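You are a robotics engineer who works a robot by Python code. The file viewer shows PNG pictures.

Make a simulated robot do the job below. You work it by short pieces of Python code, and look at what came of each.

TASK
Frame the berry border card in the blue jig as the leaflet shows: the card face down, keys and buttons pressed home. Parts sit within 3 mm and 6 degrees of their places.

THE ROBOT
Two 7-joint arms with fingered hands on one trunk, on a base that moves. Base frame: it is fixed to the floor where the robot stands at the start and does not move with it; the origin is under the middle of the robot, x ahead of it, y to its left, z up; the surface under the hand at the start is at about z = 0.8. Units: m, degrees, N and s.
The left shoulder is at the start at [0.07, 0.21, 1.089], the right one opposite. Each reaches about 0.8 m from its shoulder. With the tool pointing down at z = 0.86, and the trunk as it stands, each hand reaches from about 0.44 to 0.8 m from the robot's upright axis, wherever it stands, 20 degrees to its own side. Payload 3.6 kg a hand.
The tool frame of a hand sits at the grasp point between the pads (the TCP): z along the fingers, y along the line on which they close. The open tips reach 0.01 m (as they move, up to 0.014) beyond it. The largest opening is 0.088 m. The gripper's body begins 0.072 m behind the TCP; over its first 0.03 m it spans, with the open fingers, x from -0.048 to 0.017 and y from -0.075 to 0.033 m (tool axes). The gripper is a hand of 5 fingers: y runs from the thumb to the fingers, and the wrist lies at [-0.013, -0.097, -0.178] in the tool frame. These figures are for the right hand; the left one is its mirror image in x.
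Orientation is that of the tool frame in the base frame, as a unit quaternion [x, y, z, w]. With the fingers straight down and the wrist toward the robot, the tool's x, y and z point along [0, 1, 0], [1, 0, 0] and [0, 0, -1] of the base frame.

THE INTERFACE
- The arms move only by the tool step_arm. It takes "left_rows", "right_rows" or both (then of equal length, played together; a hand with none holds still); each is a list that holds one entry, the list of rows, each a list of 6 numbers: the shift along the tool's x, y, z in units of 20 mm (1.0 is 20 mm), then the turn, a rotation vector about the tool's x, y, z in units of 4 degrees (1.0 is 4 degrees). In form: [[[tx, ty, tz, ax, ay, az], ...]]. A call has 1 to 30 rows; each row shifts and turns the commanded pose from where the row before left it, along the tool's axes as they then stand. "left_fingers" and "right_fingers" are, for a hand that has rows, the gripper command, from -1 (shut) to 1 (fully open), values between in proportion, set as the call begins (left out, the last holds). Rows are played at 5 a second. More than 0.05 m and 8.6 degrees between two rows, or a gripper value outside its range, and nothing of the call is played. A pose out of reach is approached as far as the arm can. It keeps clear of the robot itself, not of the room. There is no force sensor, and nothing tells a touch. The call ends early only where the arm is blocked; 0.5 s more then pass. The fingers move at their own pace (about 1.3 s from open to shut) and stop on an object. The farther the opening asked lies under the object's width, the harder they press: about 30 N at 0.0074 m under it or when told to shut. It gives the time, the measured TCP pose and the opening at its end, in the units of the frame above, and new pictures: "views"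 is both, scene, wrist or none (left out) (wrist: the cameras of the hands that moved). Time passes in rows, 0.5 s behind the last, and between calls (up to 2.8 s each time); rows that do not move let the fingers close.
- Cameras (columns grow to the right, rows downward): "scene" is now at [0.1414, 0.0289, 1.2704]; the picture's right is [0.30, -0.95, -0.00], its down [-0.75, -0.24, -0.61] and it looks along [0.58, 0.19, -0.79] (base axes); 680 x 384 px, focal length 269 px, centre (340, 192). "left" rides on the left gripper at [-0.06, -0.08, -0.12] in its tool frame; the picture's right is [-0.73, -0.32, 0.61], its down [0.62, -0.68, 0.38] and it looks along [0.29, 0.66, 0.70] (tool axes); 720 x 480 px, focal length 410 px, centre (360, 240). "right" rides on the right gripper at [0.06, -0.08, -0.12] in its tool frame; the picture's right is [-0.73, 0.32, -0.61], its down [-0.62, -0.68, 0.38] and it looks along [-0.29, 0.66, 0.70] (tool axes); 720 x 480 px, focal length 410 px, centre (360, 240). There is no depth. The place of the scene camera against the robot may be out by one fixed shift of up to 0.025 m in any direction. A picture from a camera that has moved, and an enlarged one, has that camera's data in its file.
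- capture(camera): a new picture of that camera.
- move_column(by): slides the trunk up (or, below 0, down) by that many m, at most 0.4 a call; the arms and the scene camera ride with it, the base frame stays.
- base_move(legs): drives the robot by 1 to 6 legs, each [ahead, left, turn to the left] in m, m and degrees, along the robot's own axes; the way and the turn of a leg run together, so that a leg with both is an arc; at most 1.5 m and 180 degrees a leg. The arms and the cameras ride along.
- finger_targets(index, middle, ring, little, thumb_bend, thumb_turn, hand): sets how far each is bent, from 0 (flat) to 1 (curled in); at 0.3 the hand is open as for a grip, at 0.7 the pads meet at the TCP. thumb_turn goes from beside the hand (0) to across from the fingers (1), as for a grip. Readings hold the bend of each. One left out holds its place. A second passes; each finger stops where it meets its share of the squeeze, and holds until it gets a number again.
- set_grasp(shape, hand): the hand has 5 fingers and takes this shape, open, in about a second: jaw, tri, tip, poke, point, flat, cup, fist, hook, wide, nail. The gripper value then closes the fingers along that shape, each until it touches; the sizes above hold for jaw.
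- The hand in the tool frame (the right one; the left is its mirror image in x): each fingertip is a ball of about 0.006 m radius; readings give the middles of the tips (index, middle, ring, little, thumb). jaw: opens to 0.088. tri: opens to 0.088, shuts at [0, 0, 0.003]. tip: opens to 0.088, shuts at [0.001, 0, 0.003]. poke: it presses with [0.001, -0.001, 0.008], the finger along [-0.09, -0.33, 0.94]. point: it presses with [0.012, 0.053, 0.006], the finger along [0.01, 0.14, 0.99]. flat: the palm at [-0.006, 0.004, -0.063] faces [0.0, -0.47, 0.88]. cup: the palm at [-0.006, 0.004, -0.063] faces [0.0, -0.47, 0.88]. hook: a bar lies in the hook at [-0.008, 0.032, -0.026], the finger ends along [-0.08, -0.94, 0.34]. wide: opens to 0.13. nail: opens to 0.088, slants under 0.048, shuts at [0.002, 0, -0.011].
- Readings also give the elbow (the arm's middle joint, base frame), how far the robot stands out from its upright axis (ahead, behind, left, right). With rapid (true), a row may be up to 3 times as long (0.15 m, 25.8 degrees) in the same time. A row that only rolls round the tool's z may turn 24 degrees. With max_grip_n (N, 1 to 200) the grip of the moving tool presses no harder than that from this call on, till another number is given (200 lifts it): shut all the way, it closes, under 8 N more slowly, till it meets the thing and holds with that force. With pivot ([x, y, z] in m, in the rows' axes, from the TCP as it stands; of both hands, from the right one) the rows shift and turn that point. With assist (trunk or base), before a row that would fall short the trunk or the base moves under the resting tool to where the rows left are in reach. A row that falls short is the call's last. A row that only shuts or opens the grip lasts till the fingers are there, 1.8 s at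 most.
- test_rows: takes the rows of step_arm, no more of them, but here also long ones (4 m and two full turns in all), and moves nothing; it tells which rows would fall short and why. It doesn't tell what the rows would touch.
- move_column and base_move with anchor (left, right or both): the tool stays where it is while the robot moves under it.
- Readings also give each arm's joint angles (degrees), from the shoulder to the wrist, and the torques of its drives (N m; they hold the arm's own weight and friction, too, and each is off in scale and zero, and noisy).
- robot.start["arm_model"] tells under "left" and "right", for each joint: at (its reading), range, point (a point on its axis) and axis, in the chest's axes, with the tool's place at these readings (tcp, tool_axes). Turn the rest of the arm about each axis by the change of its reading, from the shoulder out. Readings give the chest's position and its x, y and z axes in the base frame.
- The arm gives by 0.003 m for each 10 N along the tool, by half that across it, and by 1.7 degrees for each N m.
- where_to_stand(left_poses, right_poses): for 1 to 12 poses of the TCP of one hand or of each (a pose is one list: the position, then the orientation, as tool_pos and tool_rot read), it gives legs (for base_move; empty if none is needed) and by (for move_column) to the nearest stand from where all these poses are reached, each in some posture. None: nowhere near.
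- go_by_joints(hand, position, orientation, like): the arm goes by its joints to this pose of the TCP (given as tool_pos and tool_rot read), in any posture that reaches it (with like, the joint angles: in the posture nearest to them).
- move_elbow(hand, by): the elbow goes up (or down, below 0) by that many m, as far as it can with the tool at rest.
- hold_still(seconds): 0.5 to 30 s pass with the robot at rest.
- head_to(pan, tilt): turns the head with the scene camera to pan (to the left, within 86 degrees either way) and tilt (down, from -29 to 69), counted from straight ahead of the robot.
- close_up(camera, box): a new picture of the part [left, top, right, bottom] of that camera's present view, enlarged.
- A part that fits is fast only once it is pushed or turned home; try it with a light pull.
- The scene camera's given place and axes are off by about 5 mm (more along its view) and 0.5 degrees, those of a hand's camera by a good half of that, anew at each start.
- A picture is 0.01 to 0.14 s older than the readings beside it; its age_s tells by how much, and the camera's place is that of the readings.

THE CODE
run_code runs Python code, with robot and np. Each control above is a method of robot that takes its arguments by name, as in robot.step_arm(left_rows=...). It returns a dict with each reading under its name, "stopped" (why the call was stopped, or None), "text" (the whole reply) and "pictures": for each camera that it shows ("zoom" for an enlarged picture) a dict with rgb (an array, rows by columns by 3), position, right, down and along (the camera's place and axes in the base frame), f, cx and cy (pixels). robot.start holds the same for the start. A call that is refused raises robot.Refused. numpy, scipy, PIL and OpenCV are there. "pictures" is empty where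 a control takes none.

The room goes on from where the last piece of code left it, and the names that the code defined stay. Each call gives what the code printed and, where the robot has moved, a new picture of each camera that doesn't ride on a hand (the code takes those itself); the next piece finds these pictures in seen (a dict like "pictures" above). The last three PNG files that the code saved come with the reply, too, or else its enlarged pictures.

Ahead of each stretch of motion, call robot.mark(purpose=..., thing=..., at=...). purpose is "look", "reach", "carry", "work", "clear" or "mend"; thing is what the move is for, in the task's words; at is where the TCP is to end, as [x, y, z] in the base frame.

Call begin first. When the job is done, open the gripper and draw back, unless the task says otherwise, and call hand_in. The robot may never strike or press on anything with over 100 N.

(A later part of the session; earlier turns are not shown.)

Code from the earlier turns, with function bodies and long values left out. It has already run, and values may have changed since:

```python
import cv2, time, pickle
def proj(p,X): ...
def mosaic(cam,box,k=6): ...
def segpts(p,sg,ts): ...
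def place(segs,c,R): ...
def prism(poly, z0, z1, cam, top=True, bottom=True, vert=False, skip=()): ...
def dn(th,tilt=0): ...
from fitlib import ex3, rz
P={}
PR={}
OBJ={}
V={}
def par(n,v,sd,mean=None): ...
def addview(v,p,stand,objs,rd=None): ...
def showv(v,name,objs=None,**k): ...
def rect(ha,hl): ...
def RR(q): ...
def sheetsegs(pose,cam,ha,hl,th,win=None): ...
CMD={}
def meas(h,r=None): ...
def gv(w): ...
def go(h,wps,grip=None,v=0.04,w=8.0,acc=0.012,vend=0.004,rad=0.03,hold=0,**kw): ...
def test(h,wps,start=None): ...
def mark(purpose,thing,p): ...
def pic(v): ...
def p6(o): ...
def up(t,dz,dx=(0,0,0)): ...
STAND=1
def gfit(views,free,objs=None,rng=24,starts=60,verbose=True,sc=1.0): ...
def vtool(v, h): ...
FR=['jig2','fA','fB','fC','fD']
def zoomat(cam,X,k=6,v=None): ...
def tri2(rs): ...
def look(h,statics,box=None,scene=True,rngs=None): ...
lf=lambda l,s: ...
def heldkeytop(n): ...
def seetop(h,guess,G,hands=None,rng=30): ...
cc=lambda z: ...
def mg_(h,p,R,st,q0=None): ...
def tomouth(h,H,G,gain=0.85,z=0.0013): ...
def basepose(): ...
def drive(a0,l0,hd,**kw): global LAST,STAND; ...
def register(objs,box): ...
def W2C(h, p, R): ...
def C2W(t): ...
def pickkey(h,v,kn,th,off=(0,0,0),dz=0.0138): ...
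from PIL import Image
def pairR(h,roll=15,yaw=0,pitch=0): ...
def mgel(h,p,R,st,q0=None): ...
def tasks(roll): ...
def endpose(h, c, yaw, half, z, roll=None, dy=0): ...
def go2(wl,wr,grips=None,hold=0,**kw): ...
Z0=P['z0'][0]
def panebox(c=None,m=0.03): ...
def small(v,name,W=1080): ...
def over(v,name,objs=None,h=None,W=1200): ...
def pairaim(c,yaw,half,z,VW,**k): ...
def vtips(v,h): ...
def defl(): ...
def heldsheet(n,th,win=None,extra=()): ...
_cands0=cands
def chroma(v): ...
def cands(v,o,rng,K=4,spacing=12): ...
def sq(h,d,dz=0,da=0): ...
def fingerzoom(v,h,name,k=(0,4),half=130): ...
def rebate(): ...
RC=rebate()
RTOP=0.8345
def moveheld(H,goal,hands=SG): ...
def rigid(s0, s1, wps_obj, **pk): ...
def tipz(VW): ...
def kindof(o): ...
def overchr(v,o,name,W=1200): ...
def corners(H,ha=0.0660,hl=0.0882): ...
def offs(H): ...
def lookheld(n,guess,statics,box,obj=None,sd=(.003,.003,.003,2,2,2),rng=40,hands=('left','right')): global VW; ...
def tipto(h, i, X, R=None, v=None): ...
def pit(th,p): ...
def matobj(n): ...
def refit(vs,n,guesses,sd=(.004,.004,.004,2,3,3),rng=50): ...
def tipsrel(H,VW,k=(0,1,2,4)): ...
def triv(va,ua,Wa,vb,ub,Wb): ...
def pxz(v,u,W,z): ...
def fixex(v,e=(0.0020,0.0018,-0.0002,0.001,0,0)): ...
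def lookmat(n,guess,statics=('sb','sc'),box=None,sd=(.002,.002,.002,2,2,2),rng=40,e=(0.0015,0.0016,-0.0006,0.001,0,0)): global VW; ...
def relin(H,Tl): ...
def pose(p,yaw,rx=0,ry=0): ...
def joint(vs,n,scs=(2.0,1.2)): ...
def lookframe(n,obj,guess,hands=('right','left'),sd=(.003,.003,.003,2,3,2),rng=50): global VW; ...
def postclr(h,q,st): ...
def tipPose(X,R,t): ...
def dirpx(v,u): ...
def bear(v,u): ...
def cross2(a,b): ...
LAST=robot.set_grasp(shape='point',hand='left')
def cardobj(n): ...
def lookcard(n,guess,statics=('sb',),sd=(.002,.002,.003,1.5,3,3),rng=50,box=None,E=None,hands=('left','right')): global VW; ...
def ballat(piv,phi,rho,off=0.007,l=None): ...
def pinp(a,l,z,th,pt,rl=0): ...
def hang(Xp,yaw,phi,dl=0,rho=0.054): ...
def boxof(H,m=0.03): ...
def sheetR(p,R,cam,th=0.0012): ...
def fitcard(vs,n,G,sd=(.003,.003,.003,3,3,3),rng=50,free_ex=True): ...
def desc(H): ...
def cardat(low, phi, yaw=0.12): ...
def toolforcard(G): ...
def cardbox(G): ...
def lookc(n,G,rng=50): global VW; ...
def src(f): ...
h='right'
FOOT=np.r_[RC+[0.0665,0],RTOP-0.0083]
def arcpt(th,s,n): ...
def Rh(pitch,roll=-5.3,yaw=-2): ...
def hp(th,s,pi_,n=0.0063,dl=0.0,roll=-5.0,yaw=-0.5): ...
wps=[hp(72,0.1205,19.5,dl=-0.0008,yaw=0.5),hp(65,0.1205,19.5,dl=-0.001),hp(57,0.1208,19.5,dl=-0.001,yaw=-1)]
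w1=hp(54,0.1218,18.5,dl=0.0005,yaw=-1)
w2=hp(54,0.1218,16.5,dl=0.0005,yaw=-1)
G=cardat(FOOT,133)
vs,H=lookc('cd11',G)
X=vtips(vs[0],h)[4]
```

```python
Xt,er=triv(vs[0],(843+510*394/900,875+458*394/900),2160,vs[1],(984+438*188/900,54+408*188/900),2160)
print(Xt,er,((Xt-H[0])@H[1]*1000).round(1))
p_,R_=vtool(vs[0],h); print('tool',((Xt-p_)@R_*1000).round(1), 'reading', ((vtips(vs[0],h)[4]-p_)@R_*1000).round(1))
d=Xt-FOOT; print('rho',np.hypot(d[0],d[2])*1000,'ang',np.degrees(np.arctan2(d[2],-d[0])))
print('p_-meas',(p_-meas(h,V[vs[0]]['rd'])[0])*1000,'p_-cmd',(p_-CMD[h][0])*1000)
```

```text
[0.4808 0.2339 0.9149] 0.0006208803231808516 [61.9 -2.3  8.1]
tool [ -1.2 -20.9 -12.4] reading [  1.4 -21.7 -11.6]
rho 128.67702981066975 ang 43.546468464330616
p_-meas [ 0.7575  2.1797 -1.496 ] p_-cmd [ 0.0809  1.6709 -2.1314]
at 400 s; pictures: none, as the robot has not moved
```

```python
tb=CMD[h][1].T@(Xt-CMD[h][0]); DL=Xt[1]-FOOT[1]+0.0002; print(tb,DL)
def hq(th,s,pi_):
    b=np.arcsin(np.clip((s-0.132)/0.0069,0,1)); R=Rh(pi_,-5,-1); X=arcpt(th,s,0.0069*np.cos(b))+[0,DL,0]; return X-R@tb,R
print(hq(46.8,0.1279,16.5)[0],CMD[h][0])
wps=[hq(43,0.1297,15.8),hq(39,0.1313,15),hq(35,0.1324,14.3),hq(31,0.1331,13.6),hq(27,0.1336,13)]
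go(h,wps,v=0.008,vend=0.003)
vs,H=lookc('cd12',cardat(FOOT,153))
def crops(vs,X,r0=0.022,names=('a.png','b.png')):
    out=[]
    for v,nm in zip(vs,names):
        pc=pic(v); u=proj(pc,np.array(X)[None])[0]; r=int(r0*pc['f']/((X-pc['position'])@pc['along']))
        Hh,W=pc['rgb'].shape[:2]; x0,y0=int(np.clip(u[0]-r,0,W-2*r)),int(np.clip(u[1]-r,0,Hh-2*r)); im=pc['rgb'][y0:y0+2*r,x0:x0+2*r]; out.append((v,x0,y0,2*r,W))
        Image.fromarray(cv2.resize(im,(900,900),interpolation=cv2.INTER_CUBIC)).save(nm)
    return out
def tric(c,ua,ub):
    a,b=c[:2]; return triv(a[0],(a[1]+ua[0]*a[3]/900,a[2]+ua[1]*a[3]/900),a[4],b[0],(b[1]+ub[0]*b[3]/900,b[2]+ub[1]*b[3]/900),b[4])
CR=crops(vs,vtips(vs[0],h)[4]); over(vs[1],'c.png')
```

```text
[ 0.0007 -0.0214 -0.0105] -0.002705369640360894
[0.5049 0.2325 0.9108] [0.5043 0.2325 0.9109]
right t 401.3 pos [0.4755 0.2325 0.8773] yaw 0.46 err mm [0.3 0.2 1.8] deg [-0.34  0.01  0.23] w 0.0318 q [119.0, -4.4, -123.8, 117.7, -117.4, 81.3, -46.4] stopped None
R124 n 200 ex [2.4 2.4 0.3] [ 0.06  0.13 -0.01]
L124 n 344 ex [2.3 0.4 0. ] [-0.1  -0.05 -0.06]
S124 n 347 ex [ 0.   0.2 -0.3] [-0.   -0.02  0.03]
R124.jig2:22/25(0.2) R124.fA:61/62(0.3) R124.fB:8/8(0.3) R124.fC:36/47(0.9) R124.fD:59/63(0.2) R124.cd12:65/65(0.2) L124.jig2:91/100(0.2) L124.fA:75/83(0.3) L124.fB:20/27(0.5) L124.fC:79/112(0.6) L124.fD:46/46(0.2) L124.cd12:59/71(0.4) S124.jig2:118/152(0.6) S124.fA:16/19(0.3) S124.fB:79/87(0.6) S124.fC:63/73(0.4) S124.fD:23/32(0.9) S124.cd12:23/26(0.5)
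card c [0.5155 0.2362 0.8576] phi 152.4 yaw -0.11 roll 0.02 corners rel [[-50.4, 87.7, 53.7], [-50.7, -88.7, 53.6], [66.3, -88.9, -7.5], [66.6, 87.5, -7.5]]
right [[33.3, -0.4, -22.2], [68.4, -0.6, 6.8]] z [84.  74.6]
at 401 s; pictures: scene, a.png, b.png, c.png
```

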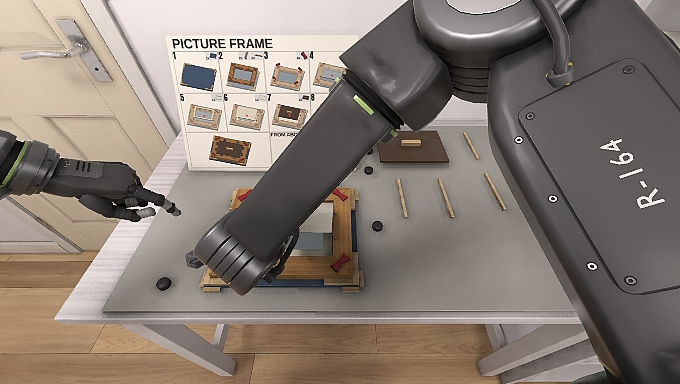

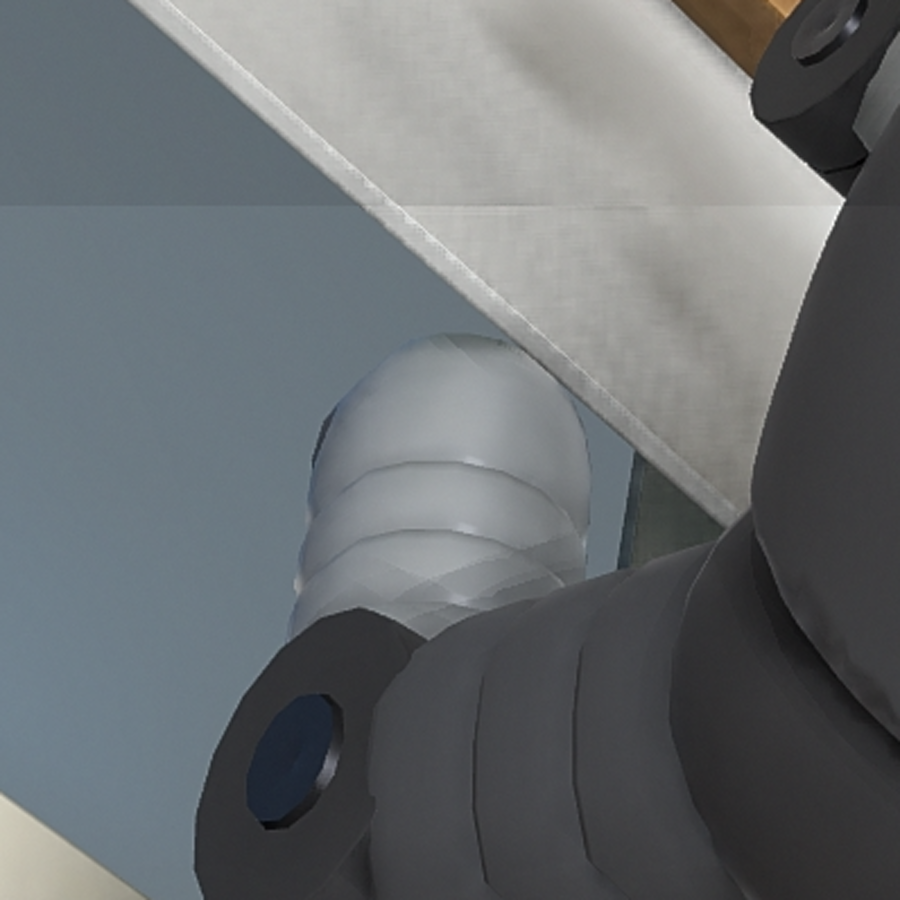

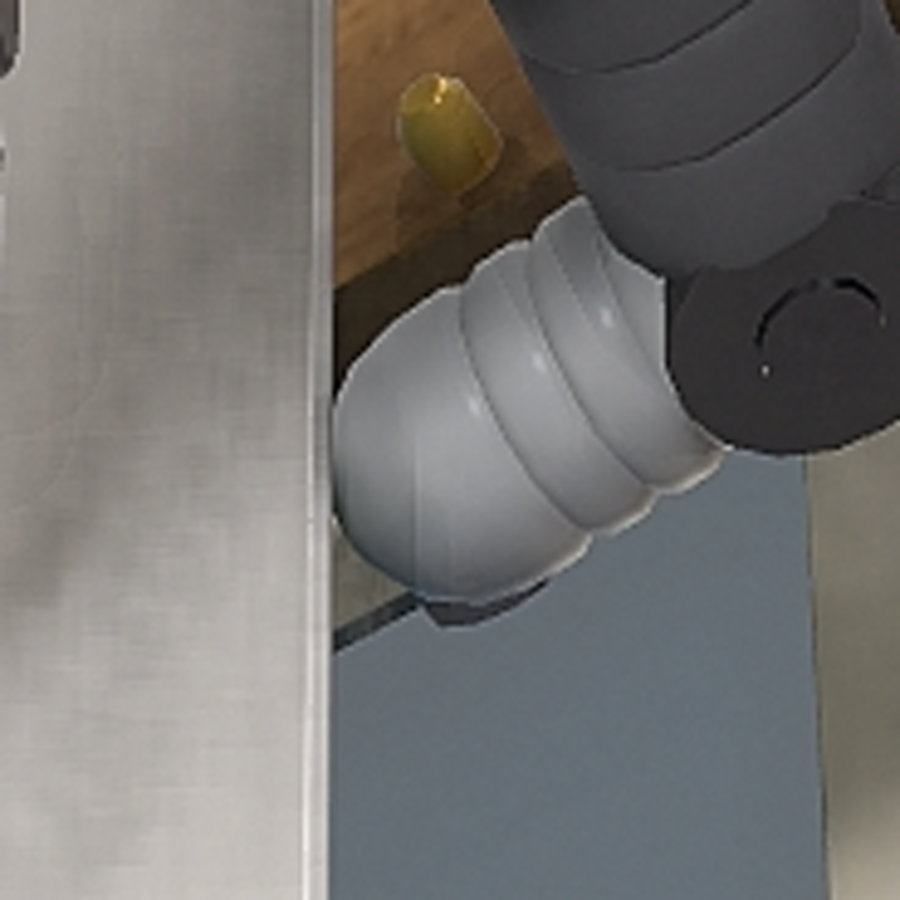

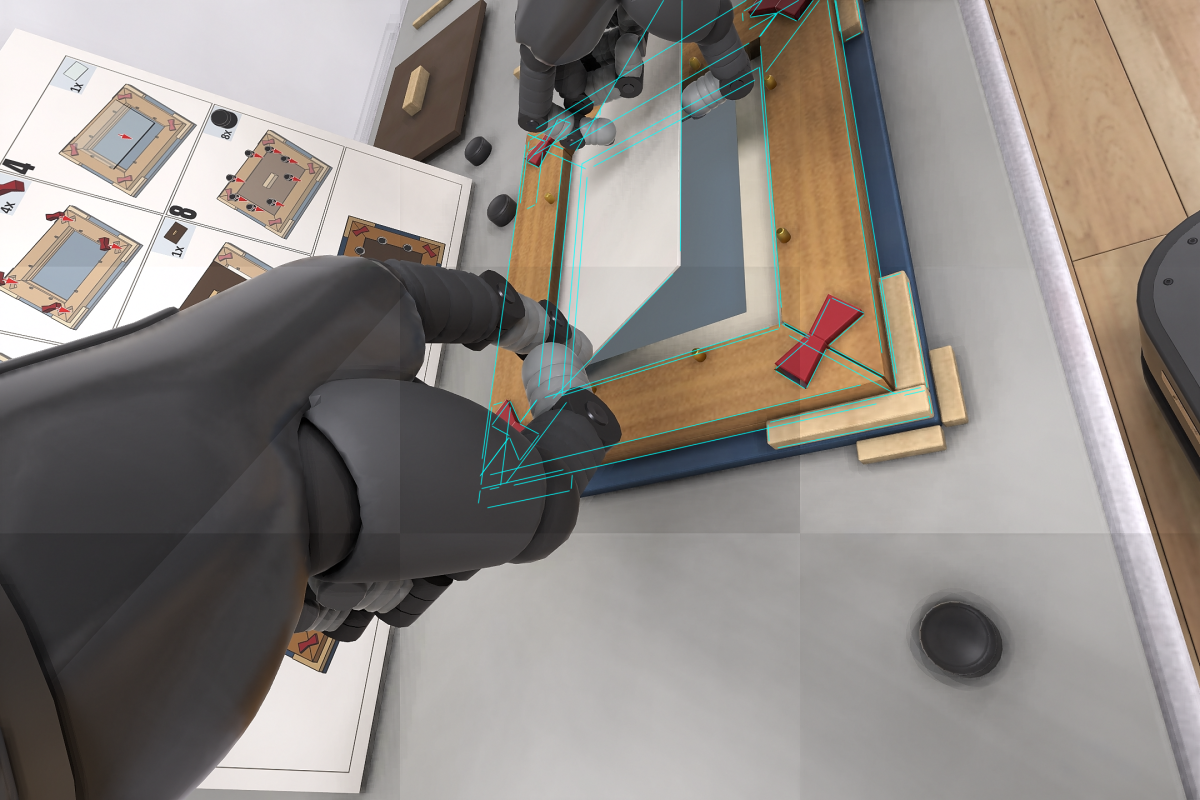

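```python
Xt,er=tric(CR,(452,472),(478,452)); print(Xt,er,((Xt-H[0])@H[1]*1000).round(1))
tb2=CMD[h][1].T@(Xt-CMD[h][0]); print(tb,tb2, 'want',arcpt(27,0.1336,0.0067))
print(LAST['chest position'] if 'chest position' in LAST else [k for k in LAST.keys()])
```

```text
[0.4512 0.235  0.8823] 0.0006838951685673572 [68.4 -1.4  7.8]
[ 0.0007 -0.0214 -0.0105] [ 0.0017 -0.0218 -0.0121] want [0.452  0.2366 0.8809]
[0.0129, 0.1457, 1.0898]
at 401 s; pictures: none, as the robot has not moved
```

```python
tb=tb2; DL=Xt[1]-FOOT[1]+0.0003
wps=[hq(22,0.1345,12),hq(17,0.1349,11),hq(12,0.1354,10)]
e=wps[-1]; wps+=[(e[0]+[-0.006,0,-0.001],e[1],0.004),(e[0]+[-0.012,0,0.001],e[1]),(e[0]+[-0.016,-0.002,0.025],Rh(7,-3,-1),0.015)]
go(h,wps,v=0.008,vend=0.004,rad=0.004)
vs,H=lookc('cd13',cardat(FOOT+[0,0,0.0012],180))
over(vs[0],'a.png'); over(vs[1],'b.png'); over(vs[2],'c.png')
```

```text
right t 404.0 pos [0.4478 0.2298 0.8658] yaw -0.52 err mm [-0.1 -0.5  0.3] deg [-0.17  0.16  0.09] w 0.0318 q [116.7, -1.6, -120.7, 120.6, -115.2, 80.8, -45.7] stopped None
R125 n 276 ex [ 2.9  3.1 -1. ] [-0.01  0.13  0.09]
L125 n 342 ex [2.3 0.3 0. ] [-0.1  -0.05 -0.04]
S125 n 323 ex [-0.1  0.  -0.2] [ 0.01 -0.02  0.03]
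R125.jig2:24/32(0.5) R125.fA:86/100(0.7) R125.fB:19/20(0.3) R125.fC:70/78(0.7) R125.fD:56/61(0.1) R125.cd13:61/67(0.3) L125.jig2:92/98(0.2) L125.fA:73/83(0.4) L125.fB:32/38(0.4) L125.fC:66/99(0.6) L125.fD:46/46(0.2) L125.cd13:56/89(0.9) S125.jig2:104/140(0.6) S125.fA:23/24(0.4) S125.fB:74/84(0.5) S125.fC:55/62(0.4) S125.fD:21/28(0.7) S125.cd13:38/44(0.6)
card c [0.5082 0.2356 0.8296] phi 178.1 yaw 0.52 roll 0.38 corners rel [[-66.1, 86.4, -2.1], [-64.5, -90.0, -3.3], [67.5, -88.8, -7.6], [65.9, 87.6, -6.4]]
right [[39.1, -1.7, -47.0], [84.2, -0.8, -40.9]] z [69.3 64.6]
at 404 s; pictures: scene, a.png, b.png, c.png
```

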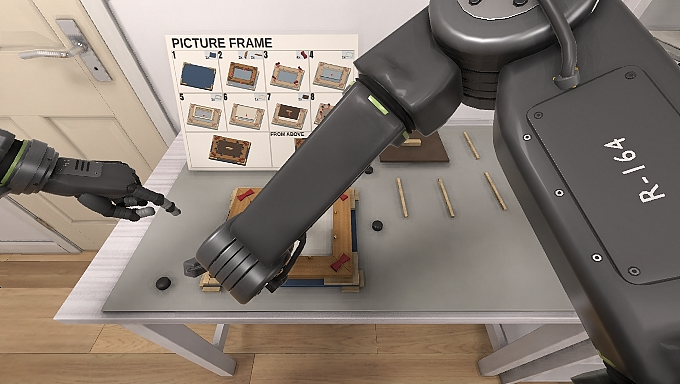

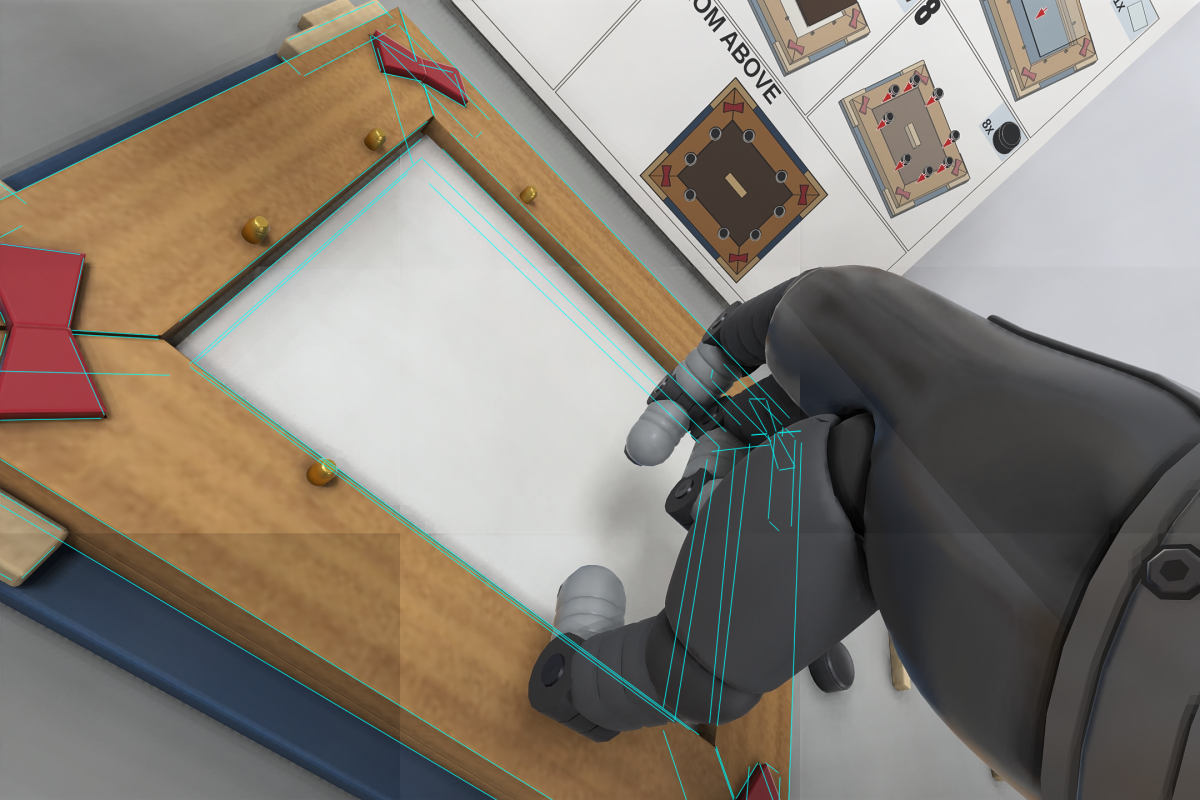

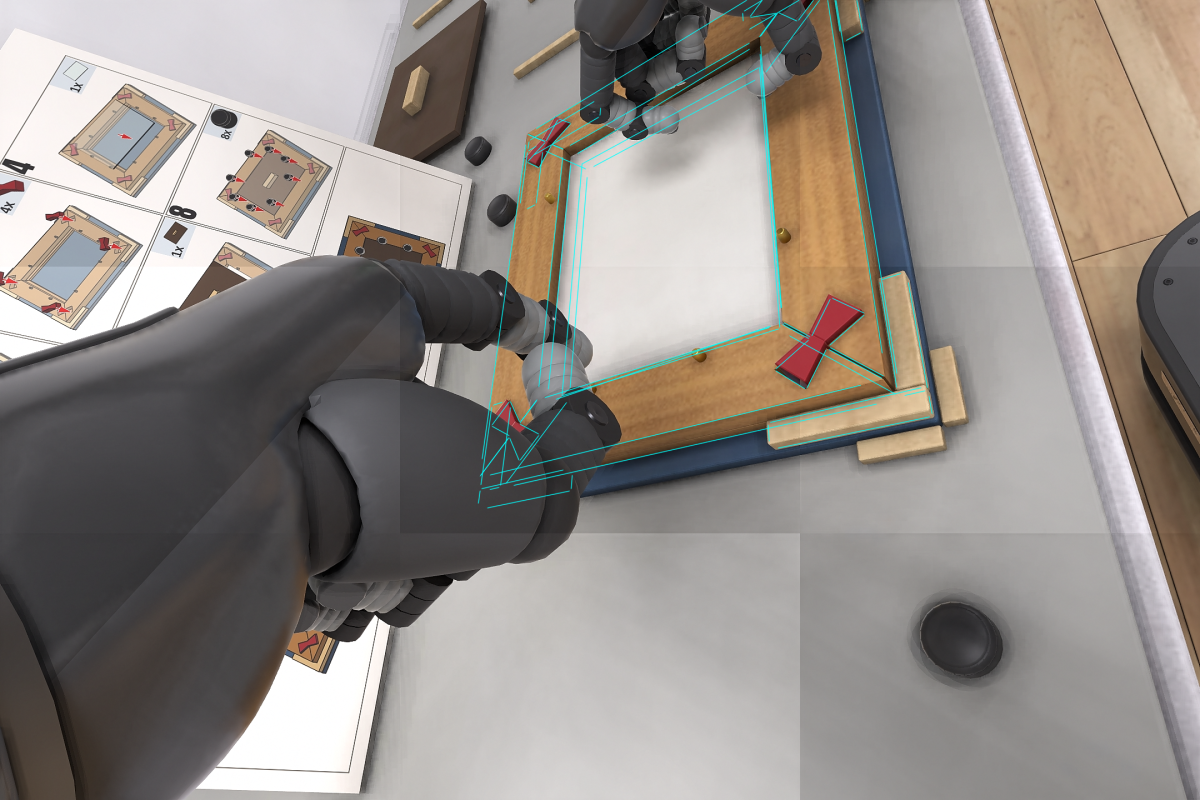

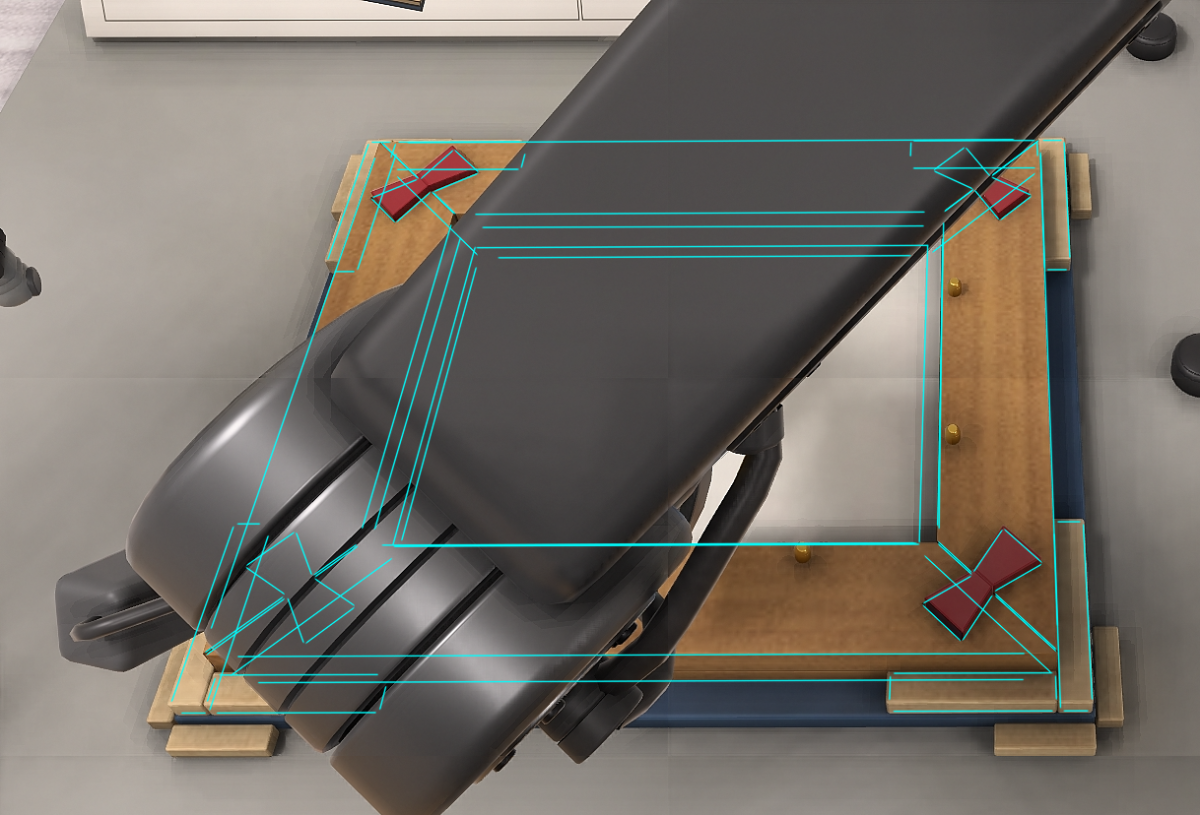

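```python
def drawpts(v,polys,name,box=None,W=1200,col=(255,0,255)):
    pc=pic(v); im=pc['rgb'].copy()
    for Xs in polys:
        u=proj(pc,np.array(Xs))
        for i in range(len(u)):
            a,b=u[i],u[(i+1)%len(u)]
            for t in np.linspace(0,1,25): cv2.circle(im,tuple(((a+(b-a)*t)*16).astype(int).tolist()),24,col,-1,cv2.LINE_AA,4)
    if box is not None:
        s=im.shape[1]/1200; im=im[int(box[1]*s):int(box[3]*s),int(box[0]*s):int(box[2]*s)]
    Image.fromarray(cv2.resize(im,(W,int(W*im.shape[0]/im.shape[1])),interpolation=cv2.INTER_CUBIC)).save(name)
Cn=corners((np.r_[RC+[0.0005,-0.0005],RTOP-0.0071],rz(0.0)))
drawpts(vs[0],[Cn],'a.png',box=(100,80,760,520)); drawpts(vs[1],[Cn],'b.png',box=(520,0,900,420),W=1000)
```

```text
at 404 s; pictures: a.png, b.png
```

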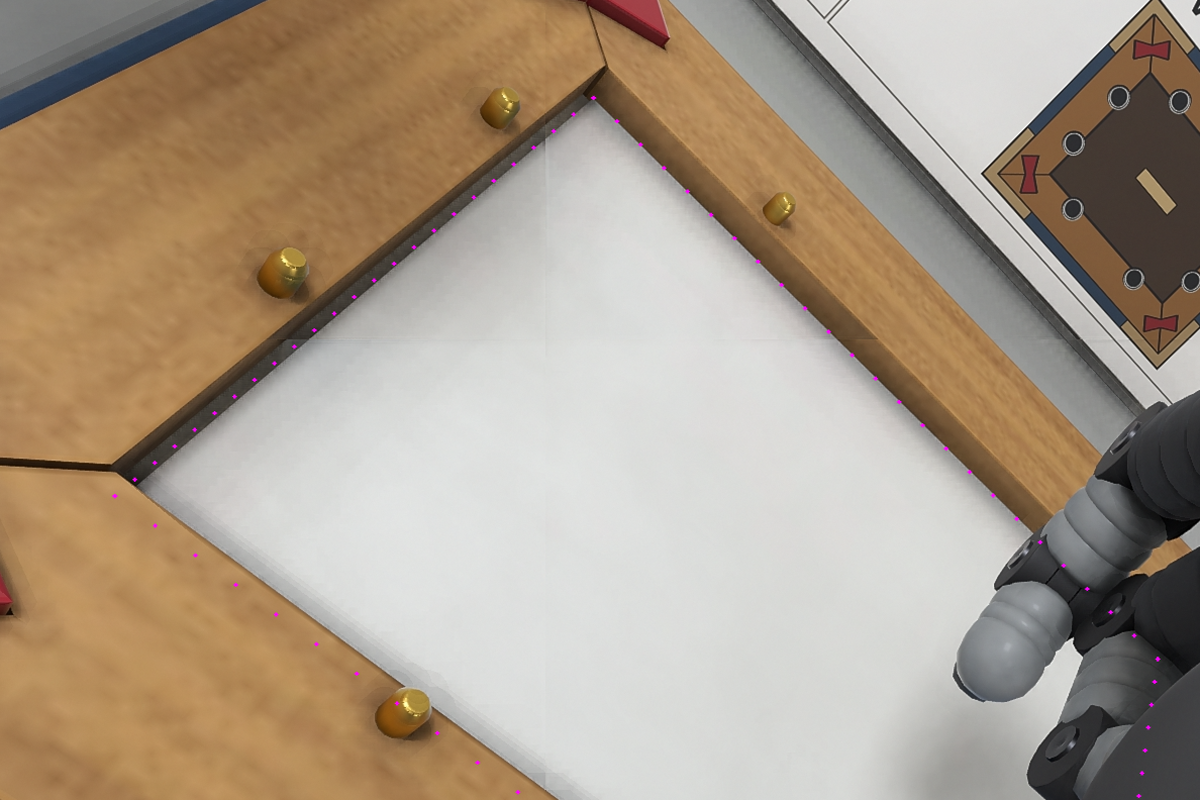

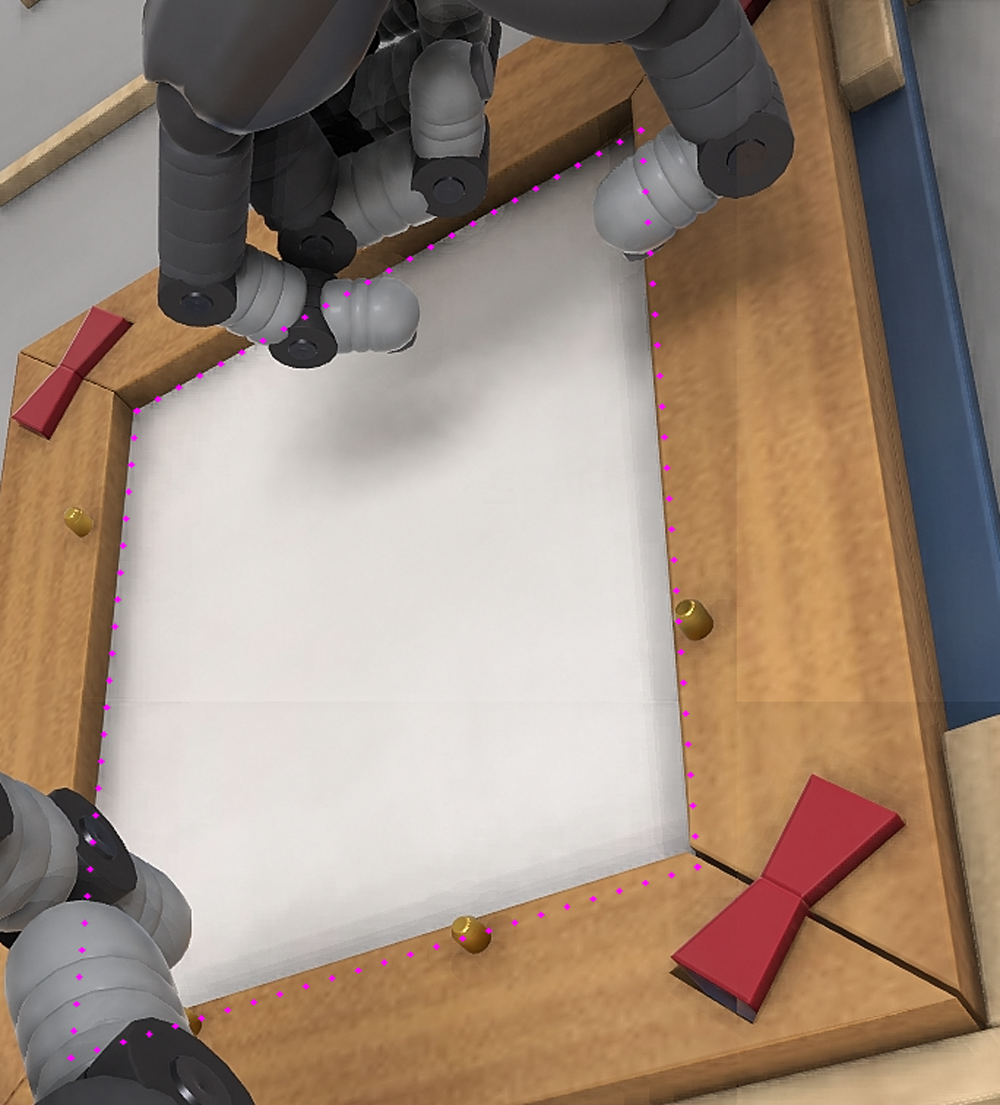

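```python
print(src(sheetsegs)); print(P['sd'],P['thb'],P['z0'],Z0)
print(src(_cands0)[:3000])
h='right'
hov=(np.array([0.7834,-0.0581,Z0+0.062]),dn(0))
wps=[(np.array([0.47,0.19,0.885]),pit(0,3)),(np.array([0.62,0.0,0.895]),dn(0)),hov]
test(h,wps+[up(hov,-0.038)])
```

```text
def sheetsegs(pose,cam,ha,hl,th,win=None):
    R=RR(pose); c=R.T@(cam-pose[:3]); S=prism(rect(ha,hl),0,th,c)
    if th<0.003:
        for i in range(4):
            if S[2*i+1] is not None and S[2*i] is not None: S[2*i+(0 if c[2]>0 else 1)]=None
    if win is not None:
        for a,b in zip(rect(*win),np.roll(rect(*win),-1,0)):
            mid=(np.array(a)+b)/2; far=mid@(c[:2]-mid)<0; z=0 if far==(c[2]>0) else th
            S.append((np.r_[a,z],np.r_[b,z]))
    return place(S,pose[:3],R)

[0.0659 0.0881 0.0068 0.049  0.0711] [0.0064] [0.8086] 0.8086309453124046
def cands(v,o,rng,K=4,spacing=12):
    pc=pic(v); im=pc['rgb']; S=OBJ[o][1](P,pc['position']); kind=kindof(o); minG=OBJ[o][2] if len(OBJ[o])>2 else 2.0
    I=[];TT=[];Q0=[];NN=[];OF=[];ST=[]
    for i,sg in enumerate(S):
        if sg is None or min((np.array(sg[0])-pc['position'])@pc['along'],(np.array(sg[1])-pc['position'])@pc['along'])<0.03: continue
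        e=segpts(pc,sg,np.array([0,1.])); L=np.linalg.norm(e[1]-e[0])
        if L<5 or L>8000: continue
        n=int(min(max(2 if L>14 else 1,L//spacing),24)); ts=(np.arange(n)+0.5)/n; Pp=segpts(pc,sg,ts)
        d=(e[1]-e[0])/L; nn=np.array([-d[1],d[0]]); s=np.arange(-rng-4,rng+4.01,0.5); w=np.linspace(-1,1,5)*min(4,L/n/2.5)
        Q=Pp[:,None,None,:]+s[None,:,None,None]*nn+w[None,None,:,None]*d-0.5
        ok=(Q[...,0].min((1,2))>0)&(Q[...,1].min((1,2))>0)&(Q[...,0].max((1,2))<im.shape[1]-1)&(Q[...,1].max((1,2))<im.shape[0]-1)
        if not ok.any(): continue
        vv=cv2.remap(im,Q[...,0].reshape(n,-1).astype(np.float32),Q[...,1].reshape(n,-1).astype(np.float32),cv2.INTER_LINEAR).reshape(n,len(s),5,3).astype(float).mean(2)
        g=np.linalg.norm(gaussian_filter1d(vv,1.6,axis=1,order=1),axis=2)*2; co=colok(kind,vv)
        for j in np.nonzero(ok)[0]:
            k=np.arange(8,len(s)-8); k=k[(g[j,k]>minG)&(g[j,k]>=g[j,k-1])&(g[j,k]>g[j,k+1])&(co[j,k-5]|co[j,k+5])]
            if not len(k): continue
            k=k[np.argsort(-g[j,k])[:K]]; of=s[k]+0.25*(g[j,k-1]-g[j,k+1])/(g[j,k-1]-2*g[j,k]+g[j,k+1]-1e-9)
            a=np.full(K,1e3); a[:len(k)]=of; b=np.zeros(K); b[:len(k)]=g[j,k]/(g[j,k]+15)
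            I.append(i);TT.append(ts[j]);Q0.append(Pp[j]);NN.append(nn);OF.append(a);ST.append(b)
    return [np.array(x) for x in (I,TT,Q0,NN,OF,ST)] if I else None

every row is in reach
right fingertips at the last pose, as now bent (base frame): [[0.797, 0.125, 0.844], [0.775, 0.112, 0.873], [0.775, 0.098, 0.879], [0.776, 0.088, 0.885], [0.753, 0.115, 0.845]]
at 404 s; pictures: scene
```

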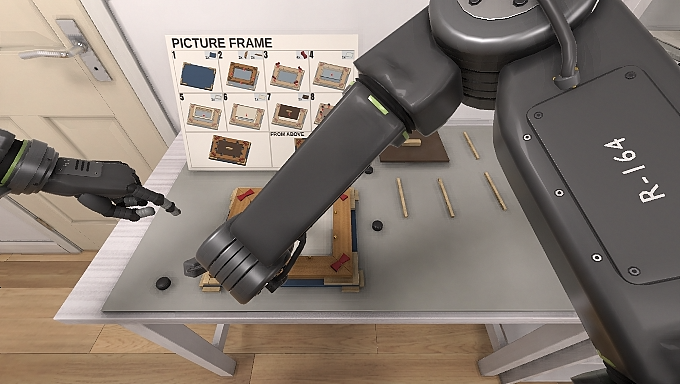

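```python
mark('reach','backboard',[0.7834,-0.0581,Z0+0.025])
go(h,wps,v=0.04,rad=0.08)
LAST=robot.set_grasp(shape='tri',hand='right')
def boardsegs(q,cam,hd):
    R=RR(q); c=R.T@(cam-q[:3]); S=prism(rect(P['sd'][0],P['sd'][1]),0,0.0064,c)+prism(np.array(rect(hd[0],hd[1]))+hd[3:5],0.0064,0.0064+hd[2],c)
    return place(S,q[:3],R)
par('hdl',[0.006,0.025,0.013,0,0],[0.002,0.003,0.002,0.001,0.001])
def boardobj(n): return ([n,'hdl'],lambda P,cam:boardsegs(P[n],cam,P['hdl']),2.0)
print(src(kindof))
G=(np.array([0.7834,-0.0581,Z0+0.0068]),rz(0.11))
vs=look(['right'],[],box=boxof(G,0.03))
par('bb0',p6(G),[0.003,0.003,0.0005,1,0.1,0.1]); OBJ['bb0']=boardobj('bb0')
for v in vs: V[v]['objs']=['bb0']
over(vs[0],'a.png',h='right'); over(vs[1],'b.png')
```

```text
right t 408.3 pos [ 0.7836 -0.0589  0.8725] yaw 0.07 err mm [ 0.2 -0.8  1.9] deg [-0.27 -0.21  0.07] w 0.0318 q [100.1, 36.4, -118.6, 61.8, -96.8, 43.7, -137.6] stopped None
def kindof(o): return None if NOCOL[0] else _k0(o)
at 409 s; pictures: scene, a.png, b.png
```

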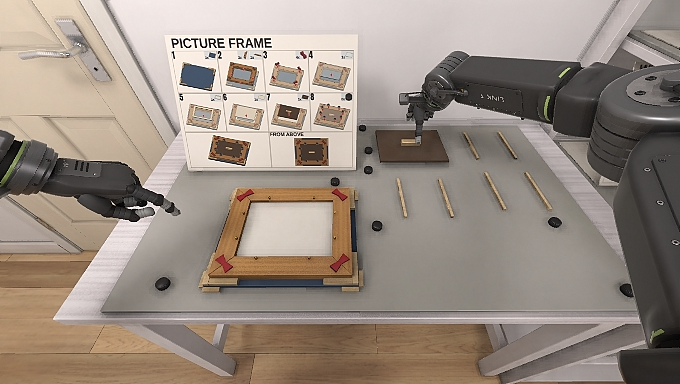

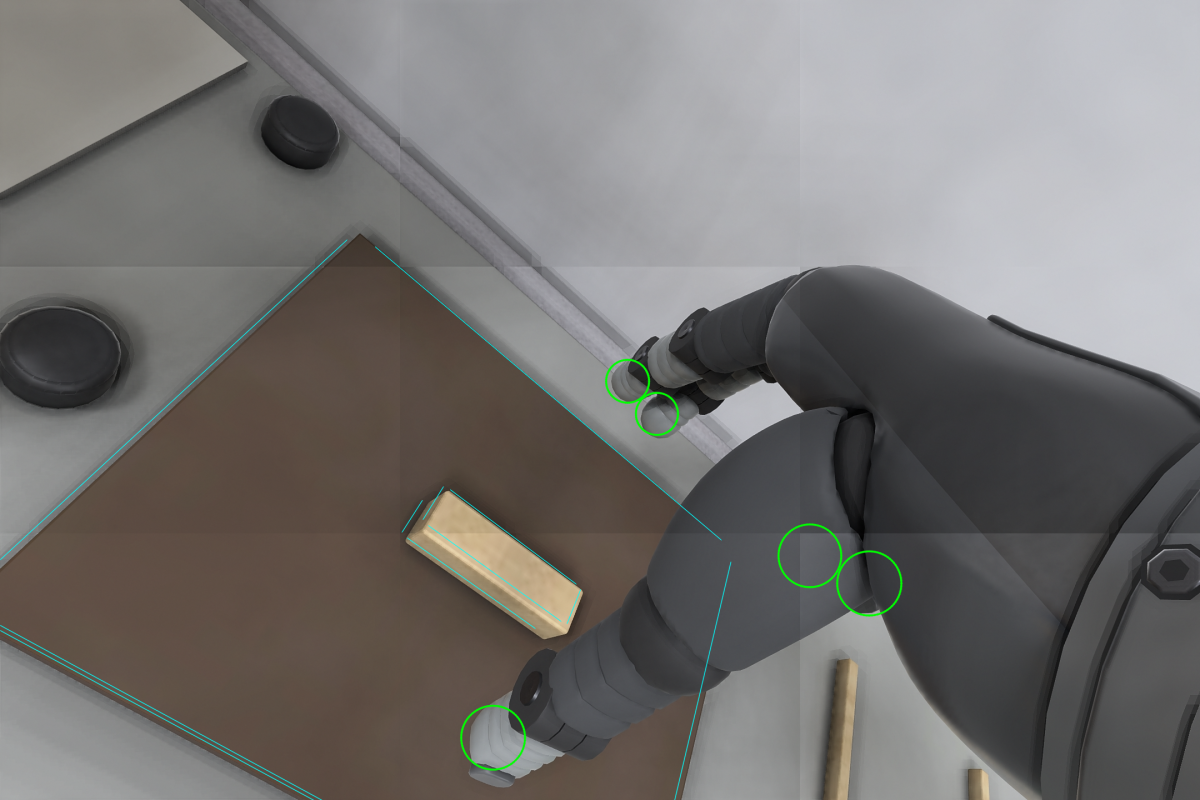

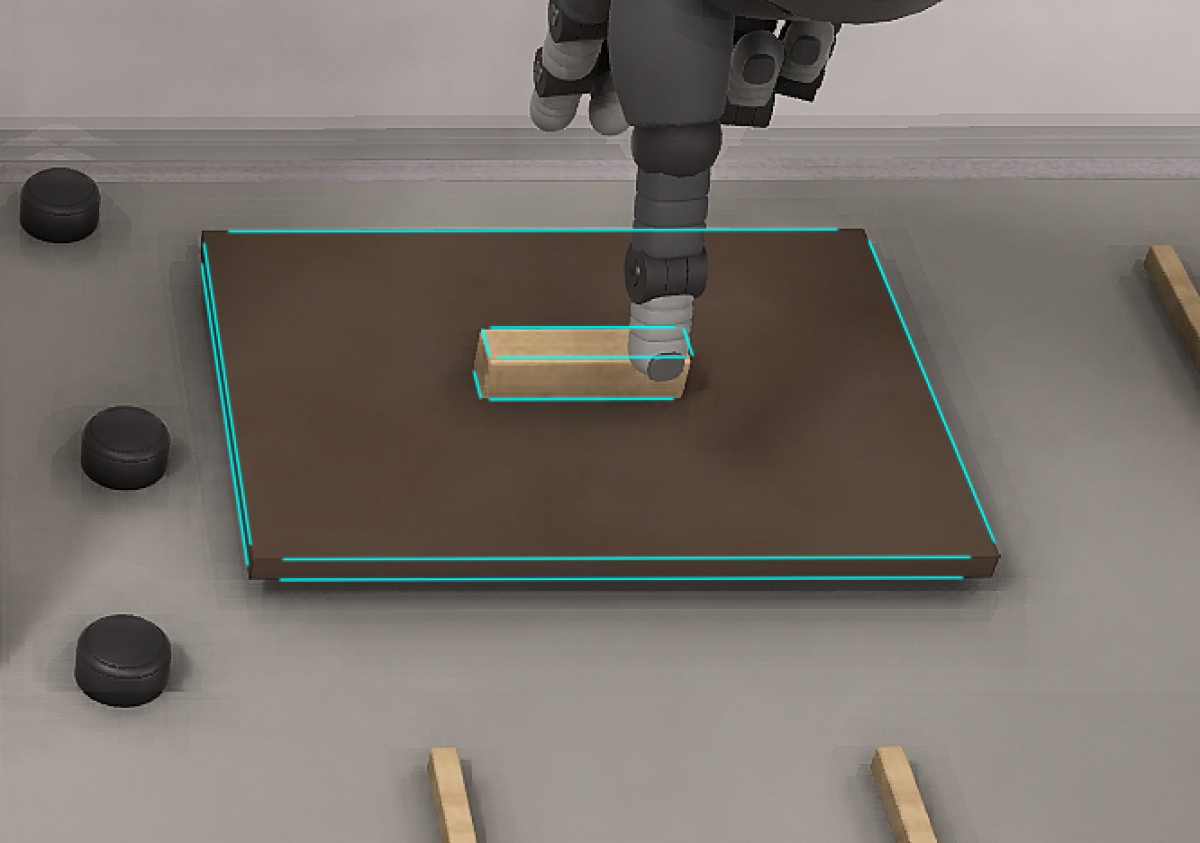

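```python
vR,vS=vs
PR['ex_'+vR]=(np.zeros(6),np.array([0.002]*3+[0.002]*3))
gfit(vs,['bb0','hdl','ex_'+vR],None,30,100)
gfit(vs,['bb0','hdl','ex_'+vR],None,10,30)
print(P['bb0'].round(4),P['hdl'].round(4),P['ex_'+vR].round(4))
print('tool',vtool(vR,h)[0],CMD[h][0])
vR_bb=vR
vf=look(['left'],FR)
vLf,vSf=vf
pcs=robot.capture(camera='scene')['pictures']['scene']
addview('Sall',mosaic('scene',[140,110,660,310],6),STAND,FR); gfit(['Sall'],['ex_Sall'],None,8,30)
Image.fromarray(cv2.resize(V['Sall']['rgb'],(1560,600),interpolation=cv2.INTER_AREA)).save('a.png')
Image.fromarray(V[vSf]['rgb']).save('b.png'); print(V[vSf]['rgb'].shape)
```

```text
R126.bb0:153/157(0.1) S126.bb0:141/145(0.3)
R126.bb0:153/157(0.1) S126.bb0:141/145(0.3)
[ 0.7836 -0.0582  0.8156  0.1213  0.0084 -0.0578] [ 0.007   0.0251  0.0106  0.0005 -0.0003] [ 0.0019  0.0012 -0.0011  0.0005  0.0017  0.0002]
tool [ 0.7843 -0.0587  0.8709] [ 0.7834 -0.0581  0.8706]
L127 n 388 ex [ 1.6  1.2 -0.5] [-0.05 -0.04 -0.01]
S127 n 545 ex [-0.2  0.1 -0.2] [ 0.   -0.04  0.03]
Sall.jig2:138/168(0.6) Sall.fA:83/91(0.3) Sall.fB:80/90(0.6) Sall.fC:127/138(0.4) Sall.fD:73/86(0.6)
(828, 1218, 3)
at 413 s; pictures: a.png, b.png
```

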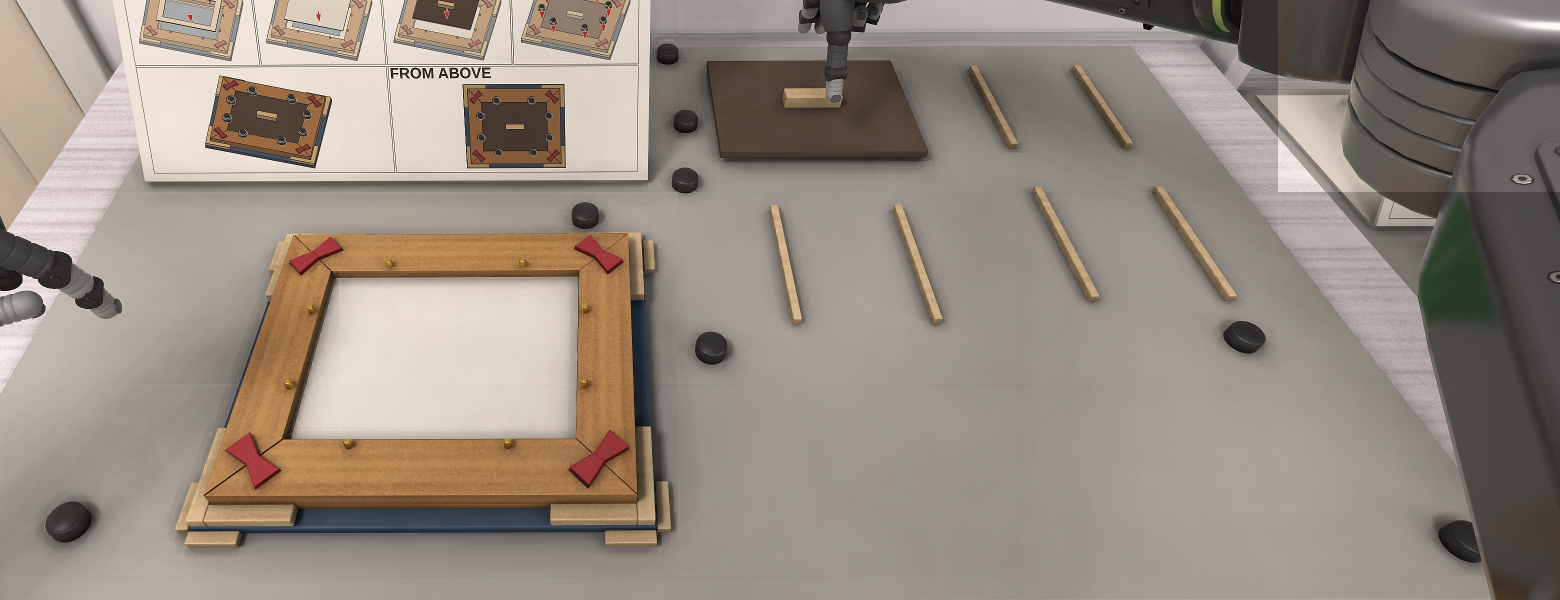

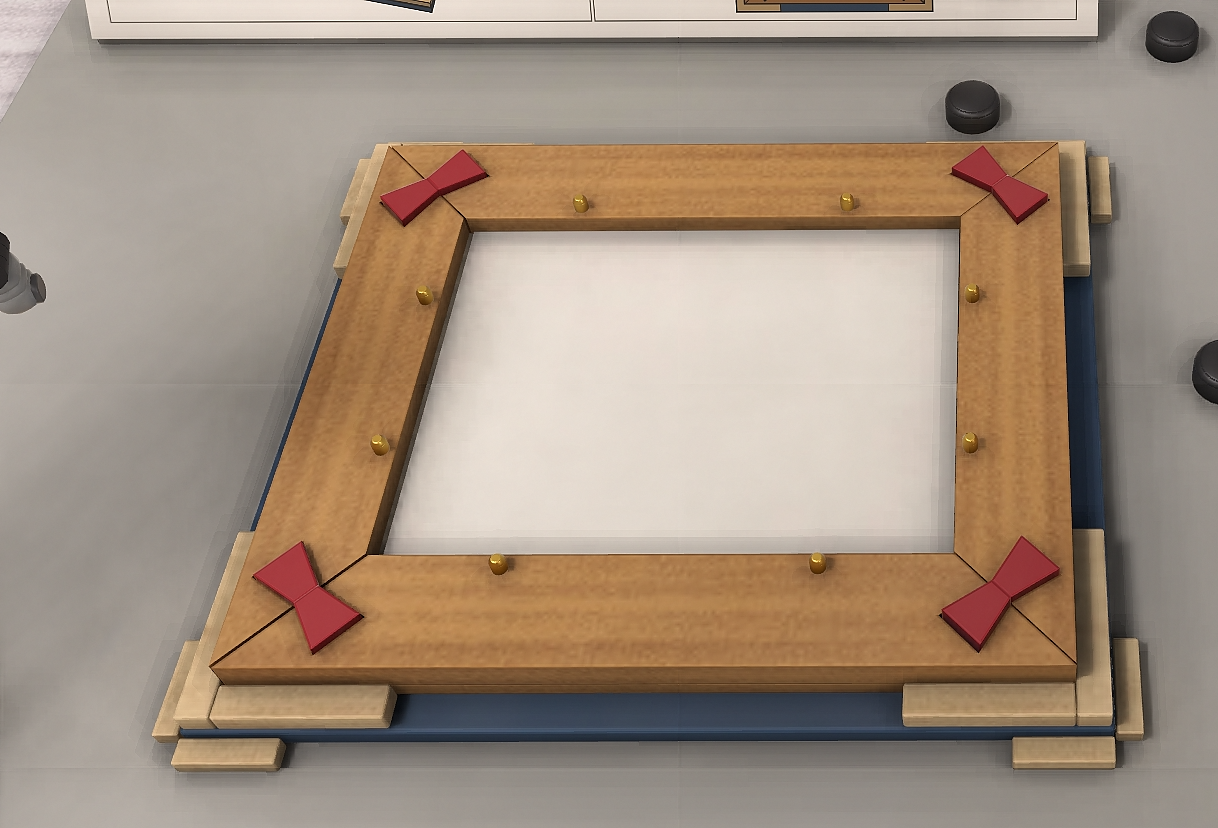

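```python
def cropover(v,X,r0,name,objs=None,W=900,h=None):
    pc=pic(v); u=proj(pc,np.array(X)[None])[0]; r=int(r0*pc['f']/((np.array(X)-pc['position'])@pc['along']))
    Hh,Wd=pc['rgb'].shape[:2]; r=min(r,Hh//2,Wd//2); x0,y0=int(np.clip(u[0]-r,0,Wd-2*r)),int(np.clip(u[1]-r,0,Hh-2*r)); s=W/(2*r)
    im=cv2.resize(pc['rgb'][y0:y0+2*r,x0:x0+2*r],(W,W),interpolation=cv2.INTER_CUBIC)
    for o in (objs if objs is not None else V[v]['objs']):
        for sg in OBJ[o][1](P,pc['position']):
            if sg is None or min((np.array(sg[0])-pc['position'])@pc['along'],(np.array(sg[1])-pc['position'])@pc['along'])<0.03: continue
            q=(segpts(pc,sg,np.array([0,1.]))-[x0,y0])*s-0.5
            if abs(q).max()<1e4: cv2.line(im,tuple((q[0]*16).astype(int).tolist()),tuple((q[1]*16).astype(int).tolist()),(0,255,255),1,cv2.LINE_AA,4)
    if name: Image.fromarray(im).save(name)
    return im
Xh=P['bb0'][:3]+[0,0,0.012]
im=np.hstack([cropover(vR,Xh,0.035,None,W=700),cropover(vS,Xh,0.035,None,W=700)]); Image.fromarray(im).save('a.png')
```

```text
at 413 s; pictures: a.png
```

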